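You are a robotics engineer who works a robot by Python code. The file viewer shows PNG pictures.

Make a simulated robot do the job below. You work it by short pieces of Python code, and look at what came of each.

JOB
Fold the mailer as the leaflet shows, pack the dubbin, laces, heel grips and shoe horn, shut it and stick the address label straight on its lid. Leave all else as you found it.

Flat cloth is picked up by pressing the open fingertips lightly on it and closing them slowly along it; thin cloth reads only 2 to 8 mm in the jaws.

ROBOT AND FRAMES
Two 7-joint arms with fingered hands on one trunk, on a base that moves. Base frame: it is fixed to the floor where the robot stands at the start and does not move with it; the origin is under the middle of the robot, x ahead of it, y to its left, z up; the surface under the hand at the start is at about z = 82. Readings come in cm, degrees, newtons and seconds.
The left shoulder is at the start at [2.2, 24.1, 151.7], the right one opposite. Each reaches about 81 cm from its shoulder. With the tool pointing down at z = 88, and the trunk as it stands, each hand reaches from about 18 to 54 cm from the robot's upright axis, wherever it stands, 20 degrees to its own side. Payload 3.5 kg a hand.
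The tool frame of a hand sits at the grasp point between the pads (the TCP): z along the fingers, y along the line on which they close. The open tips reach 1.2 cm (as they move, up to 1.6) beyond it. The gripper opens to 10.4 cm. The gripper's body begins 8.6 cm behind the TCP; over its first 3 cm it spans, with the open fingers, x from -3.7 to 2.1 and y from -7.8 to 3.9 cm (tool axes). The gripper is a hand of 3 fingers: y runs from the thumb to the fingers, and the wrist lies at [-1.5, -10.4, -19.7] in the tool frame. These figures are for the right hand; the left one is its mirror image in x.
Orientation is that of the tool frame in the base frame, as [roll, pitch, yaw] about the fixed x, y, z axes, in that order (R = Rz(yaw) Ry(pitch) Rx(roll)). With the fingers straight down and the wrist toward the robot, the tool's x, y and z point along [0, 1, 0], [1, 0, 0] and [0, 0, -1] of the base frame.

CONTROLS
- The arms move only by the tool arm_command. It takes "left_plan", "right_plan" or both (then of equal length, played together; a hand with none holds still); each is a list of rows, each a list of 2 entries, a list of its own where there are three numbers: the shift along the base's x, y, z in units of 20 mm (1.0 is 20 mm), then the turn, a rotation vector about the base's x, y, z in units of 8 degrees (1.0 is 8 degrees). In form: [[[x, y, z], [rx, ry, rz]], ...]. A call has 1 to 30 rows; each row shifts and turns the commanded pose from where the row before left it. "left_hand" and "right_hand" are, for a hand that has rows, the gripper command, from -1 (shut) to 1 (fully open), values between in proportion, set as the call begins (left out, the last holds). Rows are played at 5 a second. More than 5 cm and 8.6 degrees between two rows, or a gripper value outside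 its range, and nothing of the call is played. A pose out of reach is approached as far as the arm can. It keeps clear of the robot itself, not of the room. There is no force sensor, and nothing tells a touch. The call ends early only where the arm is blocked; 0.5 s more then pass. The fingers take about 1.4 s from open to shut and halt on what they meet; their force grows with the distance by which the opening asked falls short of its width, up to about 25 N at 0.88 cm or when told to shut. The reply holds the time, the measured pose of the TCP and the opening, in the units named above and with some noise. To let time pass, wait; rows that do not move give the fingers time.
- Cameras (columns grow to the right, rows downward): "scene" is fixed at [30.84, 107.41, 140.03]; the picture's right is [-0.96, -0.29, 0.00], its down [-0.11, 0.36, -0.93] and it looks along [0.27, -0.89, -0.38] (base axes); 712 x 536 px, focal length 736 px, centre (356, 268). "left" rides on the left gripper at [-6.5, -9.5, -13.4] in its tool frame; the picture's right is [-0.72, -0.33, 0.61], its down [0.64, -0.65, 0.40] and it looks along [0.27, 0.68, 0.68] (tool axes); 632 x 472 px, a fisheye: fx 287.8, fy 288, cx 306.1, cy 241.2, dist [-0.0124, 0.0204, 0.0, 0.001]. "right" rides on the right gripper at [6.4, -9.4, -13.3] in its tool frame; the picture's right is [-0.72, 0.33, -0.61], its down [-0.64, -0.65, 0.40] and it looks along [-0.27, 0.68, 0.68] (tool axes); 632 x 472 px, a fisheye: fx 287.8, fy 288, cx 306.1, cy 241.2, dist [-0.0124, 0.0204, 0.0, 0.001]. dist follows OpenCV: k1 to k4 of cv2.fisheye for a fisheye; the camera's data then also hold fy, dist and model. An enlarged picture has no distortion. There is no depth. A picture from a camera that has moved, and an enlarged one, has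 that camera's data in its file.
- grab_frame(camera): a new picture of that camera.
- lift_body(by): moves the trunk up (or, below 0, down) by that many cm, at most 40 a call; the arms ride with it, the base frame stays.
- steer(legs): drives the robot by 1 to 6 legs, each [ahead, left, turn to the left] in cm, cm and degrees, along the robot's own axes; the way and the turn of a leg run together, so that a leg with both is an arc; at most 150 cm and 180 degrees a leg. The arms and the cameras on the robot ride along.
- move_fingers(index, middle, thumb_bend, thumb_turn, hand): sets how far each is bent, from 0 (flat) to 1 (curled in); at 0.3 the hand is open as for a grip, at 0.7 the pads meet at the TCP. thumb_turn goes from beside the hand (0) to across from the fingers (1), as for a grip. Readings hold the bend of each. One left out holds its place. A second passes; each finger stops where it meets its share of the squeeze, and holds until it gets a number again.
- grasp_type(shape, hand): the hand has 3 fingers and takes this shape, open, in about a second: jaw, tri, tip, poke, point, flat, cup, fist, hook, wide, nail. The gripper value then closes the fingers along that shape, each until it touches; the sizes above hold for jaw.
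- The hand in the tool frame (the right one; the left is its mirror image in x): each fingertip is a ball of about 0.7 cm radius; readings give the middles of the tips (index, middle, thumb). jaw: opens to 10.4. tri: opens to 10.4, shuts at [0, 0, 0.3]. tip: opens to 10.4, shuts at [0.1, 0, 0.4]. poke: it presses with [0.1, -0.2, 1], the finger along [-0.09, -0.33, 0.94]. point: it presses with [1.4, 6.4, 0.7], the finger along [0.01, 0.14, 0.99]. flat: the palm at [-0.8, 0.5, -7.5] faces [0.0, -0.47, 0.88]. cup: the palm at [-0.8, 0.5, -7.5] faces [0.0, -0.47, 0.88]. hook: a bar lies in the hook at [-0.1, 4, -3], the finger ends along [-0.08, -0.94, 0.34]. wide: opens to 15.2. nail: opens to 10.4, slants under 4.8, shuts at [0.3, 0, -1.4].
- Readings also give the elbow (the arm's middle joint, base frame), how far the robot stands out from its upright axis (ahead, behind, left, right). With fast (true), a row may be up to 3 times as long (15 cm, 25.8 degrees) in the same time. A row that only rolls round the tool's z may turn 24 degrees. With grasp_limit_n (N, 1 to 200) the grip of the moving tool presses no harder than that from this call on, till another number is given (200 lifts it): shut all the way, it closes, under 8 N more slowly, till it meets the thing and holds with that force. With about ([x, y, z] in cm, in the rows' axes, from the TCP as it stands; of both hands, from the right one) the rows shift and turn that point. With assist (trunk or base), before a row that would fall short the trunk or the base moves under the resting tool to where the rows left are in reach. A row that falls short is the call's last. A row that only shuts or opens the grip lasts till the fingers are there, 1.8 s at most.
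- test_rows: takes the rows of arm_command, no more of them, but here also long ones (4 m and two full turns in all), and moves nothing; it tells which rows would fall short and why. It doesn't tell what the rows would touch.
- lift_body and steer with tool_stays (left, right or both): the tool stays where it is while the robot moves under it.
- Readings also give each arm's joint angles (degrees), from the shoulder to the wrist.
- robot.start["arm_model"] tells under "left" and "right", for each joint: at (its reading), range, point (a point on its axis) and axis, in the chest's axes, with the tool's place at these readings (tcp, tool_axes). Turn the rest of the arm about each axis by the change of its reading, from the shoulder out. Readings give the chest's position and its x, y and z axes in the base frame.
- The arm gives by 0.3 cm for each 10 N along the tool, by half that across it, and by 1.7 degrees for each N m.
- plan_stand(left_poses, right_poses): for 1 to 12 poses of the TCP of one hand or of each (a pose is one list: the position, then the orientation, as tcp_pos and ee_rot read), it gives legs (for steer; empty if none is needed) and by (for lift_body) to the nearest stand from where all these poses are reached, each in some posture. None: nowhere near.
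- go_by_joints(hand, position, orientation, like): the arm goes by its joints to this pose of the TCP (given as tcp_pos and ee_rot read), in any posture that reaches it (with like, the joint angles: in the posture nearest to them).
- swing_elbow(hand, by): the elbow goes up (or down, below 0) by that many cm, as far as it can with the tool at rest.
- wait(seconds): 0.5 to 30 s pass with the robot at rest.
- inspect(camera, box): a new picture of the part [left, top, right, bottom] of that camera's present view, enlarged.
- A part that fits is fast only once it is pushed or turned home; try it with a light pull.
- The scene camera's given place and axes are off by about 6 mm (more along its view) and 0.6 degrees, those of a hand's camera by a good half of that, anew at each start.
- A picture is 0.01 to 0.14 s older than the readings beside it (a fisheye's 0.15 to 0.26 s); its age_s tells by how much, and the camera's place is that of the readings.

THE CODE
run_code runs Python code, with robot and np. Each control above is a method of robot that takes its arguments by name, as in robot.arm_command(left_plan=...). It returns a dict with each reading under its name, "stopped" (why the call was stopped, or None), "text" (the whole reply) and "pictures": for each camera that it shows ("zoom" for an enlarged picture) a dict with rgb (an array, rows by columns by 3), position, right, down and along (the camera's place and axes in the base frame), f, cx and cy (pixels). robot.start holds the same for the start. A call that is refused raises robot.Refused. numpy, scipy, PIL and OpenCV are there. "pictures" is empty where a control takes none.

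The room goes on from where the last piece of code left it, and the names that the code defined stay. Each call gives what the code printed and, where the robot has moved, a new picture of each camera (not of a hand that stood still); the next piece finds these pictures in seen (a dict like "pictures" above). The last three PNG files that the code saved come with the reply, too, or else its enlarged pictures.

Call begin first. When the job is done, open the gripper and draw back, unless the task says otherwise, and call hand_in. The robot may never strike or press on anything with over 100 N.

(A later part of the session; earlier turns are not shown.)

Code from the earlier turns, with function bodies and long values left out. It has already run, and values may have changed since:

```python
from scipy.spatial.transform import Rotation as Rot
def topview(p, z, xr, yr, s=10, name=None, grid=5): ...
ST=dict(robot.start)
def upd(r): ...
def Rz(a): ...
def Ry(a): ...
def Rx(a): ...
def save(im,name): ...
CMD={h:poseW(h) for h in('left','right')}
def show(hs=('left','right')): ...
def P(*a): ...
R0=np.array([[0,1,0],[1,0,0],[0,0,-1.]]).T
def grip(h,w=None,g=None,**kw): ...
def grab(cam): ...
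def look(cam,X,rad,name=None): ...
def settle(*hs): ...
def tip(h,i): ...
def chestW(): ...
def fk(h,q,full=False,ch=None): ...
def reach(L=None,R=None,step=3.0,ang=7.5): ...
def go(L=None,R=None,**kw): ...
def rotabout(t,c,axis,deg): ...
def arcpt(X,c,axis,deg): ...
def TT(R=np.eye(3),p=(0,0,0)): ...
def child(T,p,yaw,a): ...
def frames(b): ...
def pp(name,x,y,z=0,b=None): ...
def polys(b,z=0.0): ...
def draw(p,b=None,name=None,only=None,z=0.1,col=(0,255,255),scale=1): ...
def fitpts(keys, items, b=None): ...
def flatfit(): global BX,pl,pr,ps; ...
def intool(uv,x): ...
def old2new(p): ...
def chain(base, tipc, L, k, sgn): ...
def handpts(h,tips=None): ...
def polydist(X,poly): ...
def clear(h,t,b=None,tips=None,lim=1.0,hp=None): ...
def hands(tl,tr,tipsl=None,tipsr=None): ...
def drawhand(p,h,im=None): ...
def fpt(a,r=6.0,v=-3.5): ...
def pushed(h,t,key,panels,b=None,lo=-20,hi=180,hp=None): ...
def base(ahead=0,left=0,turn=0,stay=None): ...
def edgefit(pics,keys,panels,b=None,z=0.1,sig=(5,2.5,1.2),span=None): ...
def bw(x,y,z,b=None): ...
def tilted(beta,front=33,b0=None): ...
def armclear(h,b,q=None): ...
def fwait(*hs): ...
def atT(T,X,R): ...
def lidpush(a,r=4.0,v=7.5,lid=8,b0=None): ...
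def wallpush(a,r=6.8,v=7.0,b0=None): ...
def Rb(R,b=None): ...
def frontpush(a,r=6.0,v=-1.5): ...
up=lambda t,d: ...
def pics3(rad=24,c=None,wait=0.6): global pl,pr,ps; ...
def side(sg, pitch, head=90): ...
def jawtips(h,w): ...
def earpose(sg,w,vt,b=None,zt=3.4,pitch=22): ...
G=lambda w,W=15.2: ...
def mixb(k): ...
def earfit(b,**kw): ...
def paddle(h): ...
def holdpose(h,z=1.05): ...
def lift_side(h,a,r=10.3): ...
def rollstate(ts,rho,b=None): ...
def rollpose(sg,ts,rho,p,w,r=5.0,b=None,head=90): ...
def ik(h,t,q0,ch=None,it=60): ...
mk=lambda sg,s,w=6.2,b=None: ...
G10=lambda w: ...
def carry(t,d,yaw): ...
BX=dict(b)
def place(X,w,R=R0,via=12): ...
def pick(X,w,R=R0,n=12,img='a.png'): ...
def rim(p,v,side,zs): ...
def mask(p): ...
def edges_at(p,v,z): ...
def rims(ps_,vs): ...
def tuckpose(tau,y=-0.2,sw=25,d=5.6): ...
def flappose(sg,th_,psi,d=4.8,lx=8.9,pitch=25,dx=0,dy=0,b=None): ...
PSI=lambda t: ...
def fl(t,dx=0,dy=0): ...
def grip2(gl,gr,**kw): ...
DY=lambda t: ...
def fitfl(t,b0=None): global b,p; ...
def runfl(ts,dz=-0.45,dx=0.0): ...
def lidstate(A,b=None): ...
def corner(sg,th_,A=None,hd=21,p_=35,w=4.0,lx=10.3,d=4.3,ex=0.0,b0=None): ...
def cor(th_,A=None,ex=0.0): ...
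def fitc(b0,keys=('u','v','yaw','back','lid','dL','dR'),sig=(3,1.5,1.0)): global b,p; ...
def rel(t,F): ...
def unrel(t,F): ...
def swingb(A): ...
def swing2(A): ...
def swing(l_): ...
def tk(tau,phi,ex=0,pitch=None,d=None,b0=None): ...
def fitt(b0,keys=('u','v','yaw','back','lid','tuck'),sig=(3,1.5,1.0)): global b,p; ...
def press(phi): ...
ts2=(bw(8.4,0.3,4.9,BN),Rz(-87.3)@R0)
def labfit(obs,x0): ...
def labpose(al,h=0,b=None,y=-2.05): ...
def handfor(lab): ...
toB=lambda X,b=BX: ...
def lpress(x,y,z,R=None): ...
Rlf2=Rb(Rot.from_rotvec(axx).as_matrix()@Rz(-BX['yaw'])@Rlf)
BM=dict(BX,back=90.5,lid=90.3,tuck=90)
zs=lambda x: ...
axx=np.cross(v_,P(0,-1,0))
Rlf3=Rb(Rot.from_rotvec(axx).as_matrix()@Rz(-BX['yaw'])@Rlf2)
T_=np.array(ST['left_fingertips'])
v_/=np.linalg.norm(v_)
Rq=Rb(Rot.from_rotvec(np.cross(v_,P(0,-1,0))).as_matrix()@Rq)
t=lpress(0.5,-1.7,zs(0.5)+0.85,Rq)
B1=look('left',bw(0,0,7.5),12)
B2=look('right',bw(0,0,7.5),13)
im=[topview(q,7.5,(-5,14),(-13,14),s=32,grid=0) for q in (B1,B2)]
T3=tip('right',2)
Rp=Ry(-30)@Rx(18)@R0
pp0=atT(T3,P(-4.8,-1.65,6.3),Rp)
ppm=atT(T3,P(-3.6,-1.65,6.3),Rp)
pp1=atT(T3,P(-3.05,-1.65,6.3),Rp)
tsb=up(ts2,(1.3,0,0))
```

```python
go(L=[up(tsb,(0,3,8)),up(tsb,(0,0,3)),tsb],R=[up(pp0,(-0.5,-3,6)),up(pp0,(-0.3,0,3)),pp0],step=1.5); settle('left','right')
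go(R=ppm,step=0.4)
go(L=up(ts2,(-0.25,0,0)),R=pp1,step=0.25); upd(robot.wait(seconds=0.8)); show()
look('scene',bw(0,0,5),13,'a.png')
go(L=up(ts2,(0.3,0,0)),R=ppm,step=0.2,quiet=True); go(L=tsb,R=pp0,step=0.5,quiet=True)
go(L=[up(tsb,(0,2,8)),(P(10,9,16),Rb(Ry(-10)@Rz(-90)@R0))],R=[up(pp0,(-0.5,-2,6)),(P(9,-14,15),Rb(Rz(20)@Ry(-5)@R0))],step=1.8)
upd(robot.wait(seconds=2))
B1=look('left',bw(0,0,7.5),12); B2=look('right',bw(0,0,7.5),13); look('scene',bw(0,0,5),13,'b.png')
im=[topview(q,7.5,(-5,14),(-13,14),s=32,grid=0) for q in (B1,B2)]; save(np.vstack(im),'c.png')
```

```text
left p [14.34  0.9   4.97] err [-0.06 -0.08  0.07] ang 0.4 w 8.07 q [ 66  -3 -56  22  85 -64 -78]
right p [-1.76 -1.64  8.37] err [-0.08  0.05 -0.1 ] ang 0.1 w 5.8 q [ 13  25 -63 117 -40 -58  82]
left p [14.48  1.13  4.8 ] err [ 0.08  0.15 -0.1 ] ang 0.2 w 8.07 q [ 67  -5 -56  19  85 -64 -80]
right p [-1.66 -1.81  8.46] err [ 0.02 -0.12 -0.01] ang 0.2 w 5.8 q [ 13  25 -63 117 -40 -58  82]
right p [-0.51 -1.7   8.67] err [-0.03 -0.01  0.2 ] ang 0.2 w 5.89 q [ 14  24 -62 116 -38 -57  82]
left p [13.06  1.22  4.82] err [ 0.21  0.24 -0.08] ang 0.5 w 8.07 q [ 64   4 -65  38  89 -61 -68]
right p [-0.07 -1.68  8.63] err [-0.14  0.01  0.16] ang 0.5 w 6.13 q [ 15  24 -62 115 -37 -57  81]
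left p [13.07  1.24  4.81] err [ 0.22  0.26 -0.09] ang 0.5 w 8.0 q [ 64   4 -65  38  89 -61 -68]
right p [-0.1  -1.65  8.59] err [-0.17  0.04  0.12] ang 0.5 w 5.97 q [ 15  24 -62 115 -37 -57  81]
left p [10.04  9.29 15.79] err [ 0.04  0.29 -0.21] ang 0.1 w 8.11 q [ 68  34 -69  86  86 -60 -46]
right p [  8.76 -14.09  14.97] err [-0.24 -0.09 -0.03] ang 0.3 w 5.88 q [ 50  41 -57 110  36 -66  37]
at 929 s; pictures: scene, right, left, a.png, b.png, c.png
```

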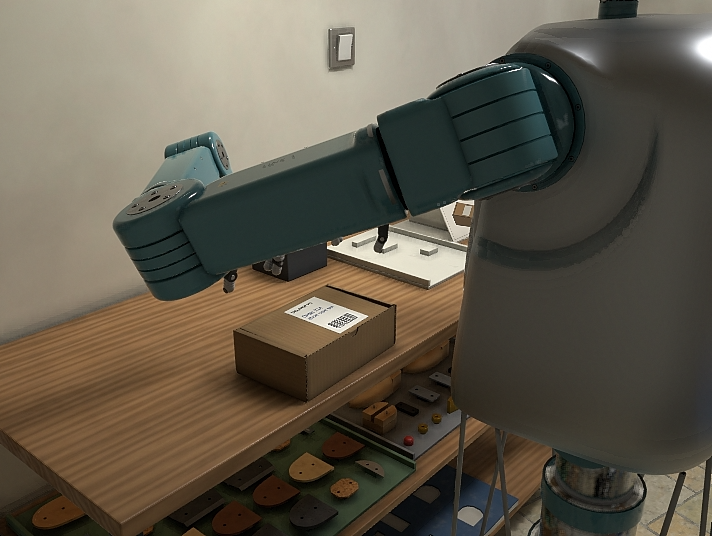

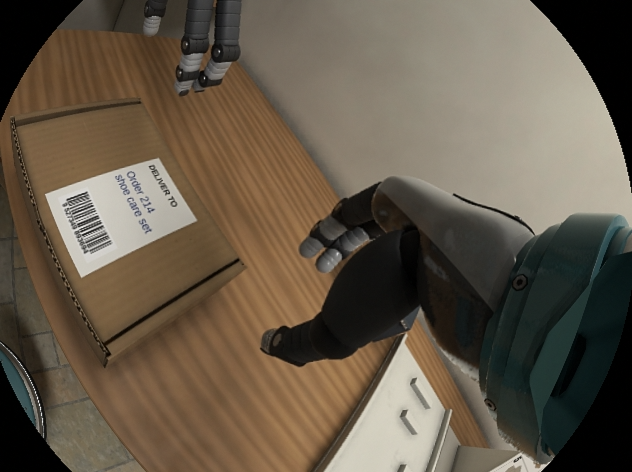

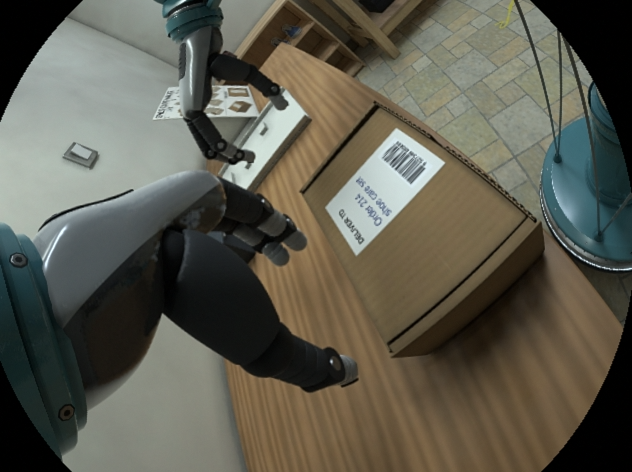

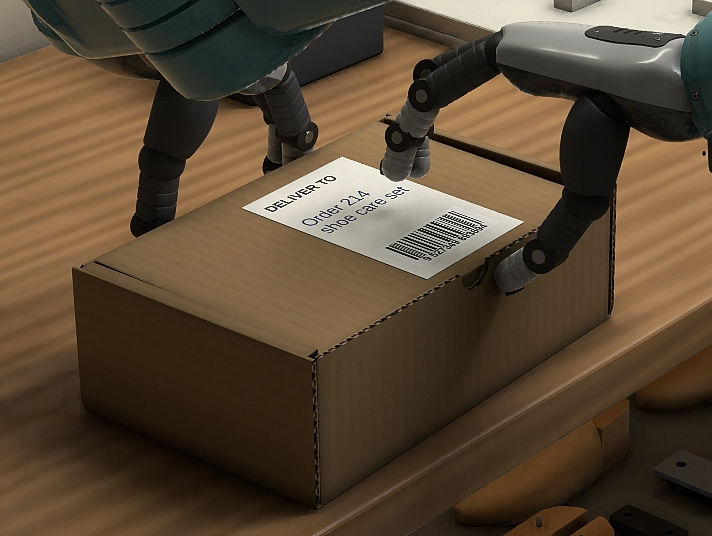

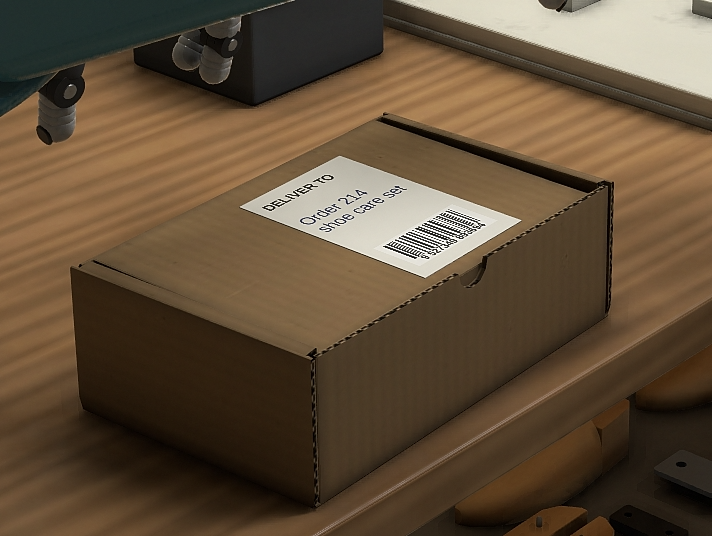

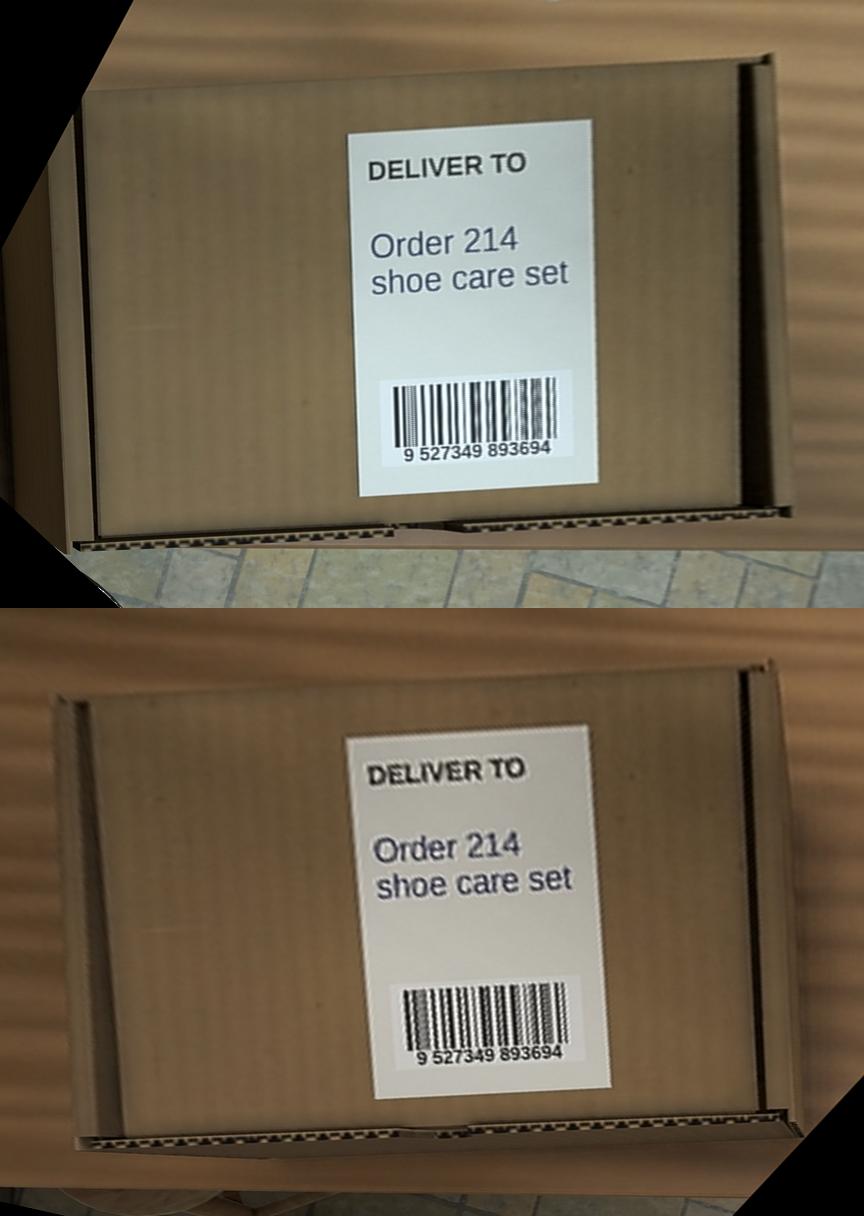

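```python
go(L=(P(2,24,22),Rz(-50)@R0),R=(P(4,-26,22),Rz(30)@R0),gl=1,gr=1,grasp_limit_n=200); fwait('left','right')
base(-12,0,0)
s1=look('scene',bw(0,0,5),13)
upd(robot.wait(seconds=25))
pl=grab('left'); pr=grab('right')
look('left',bw(0,0,5),14,'a.png'); look('right',bw(0,0,5),14,'b.png'); s2=look('scene',bw(0,0,5),13,'c.png'); show()
```

```text
left p [ 2.   24.12 21.88] err [ 0.    0.12 -0.12] ang 0.2 w 9.76 q [ 62  68 -61 117  82 -57  -5]
right p [  3.88 -26.05  22.14] err [-0.12 -0.05  0.14] ang 0.3 w 9.88 q [ 52  65 -48 119  66 -64  17]
left [[-0.65, 5.49, 0.43], [1.11, 5.86, 0.41], [-0.01, -5.86, 0.16]] [0.32, 0.3, 0.34, 0.98]
right [[0.59, 5.92, 0.28], [-1.01, 5.76, 0.41], [-0.03, -5.82, 0.27]] [0.3, 0.31, 0.33, 0.97]
robot [-53.78   0.03] 0.0
left p [-9.78 24.25 21.91] err [-0.11 -0.02  0.22] ang 0.0 w 9.76 q [ 62  68 -61 117  83 -58  -5]
right p [ -7.76 -25.79  22.12] err [-0.02  0.24  0.  ] ang 0.0 w 9.88 q [ 52  65 -48 119  66 -64  17]
at 960 s; pictures: scene, right, left, a.png, b.png, c.png
```

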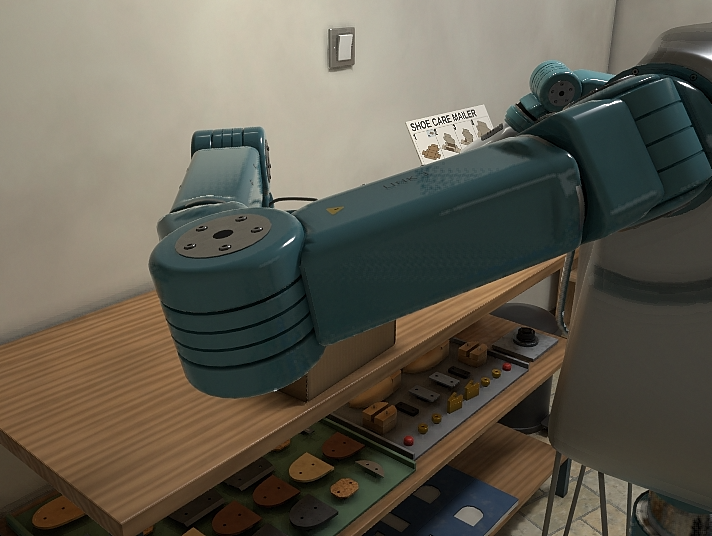

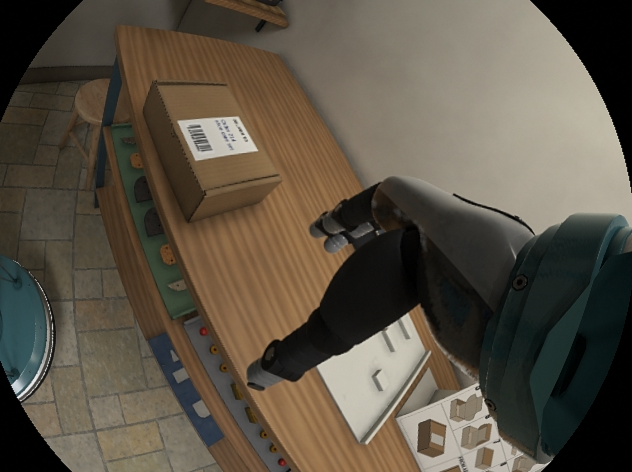

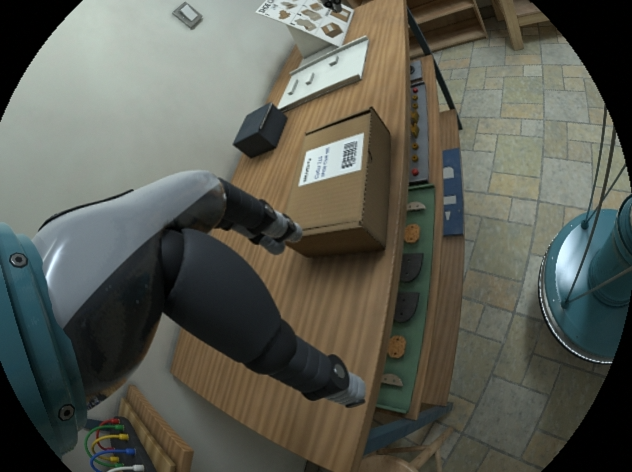

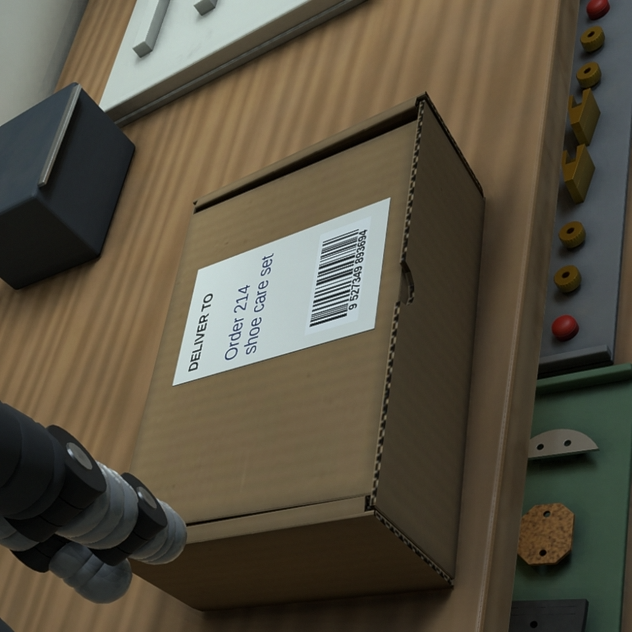

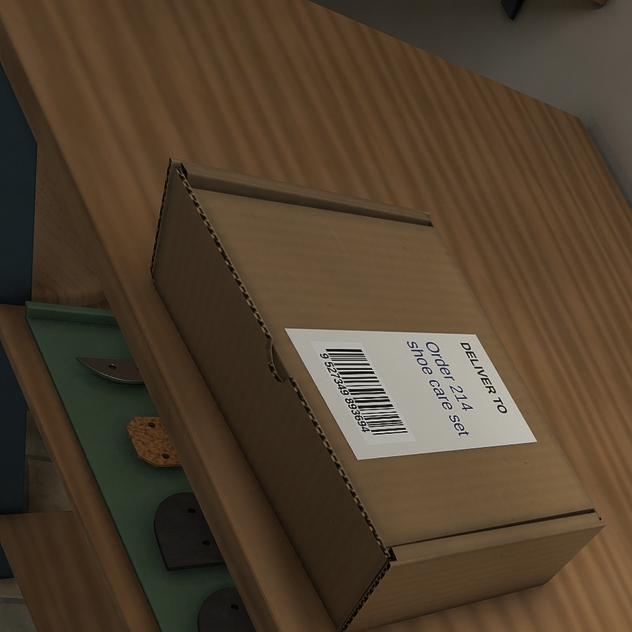

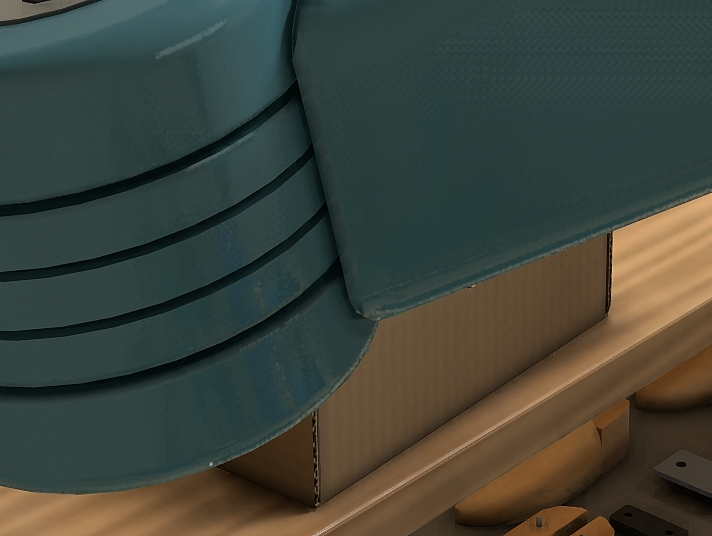

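Request:
hand_in()

```text
Handed in.
```

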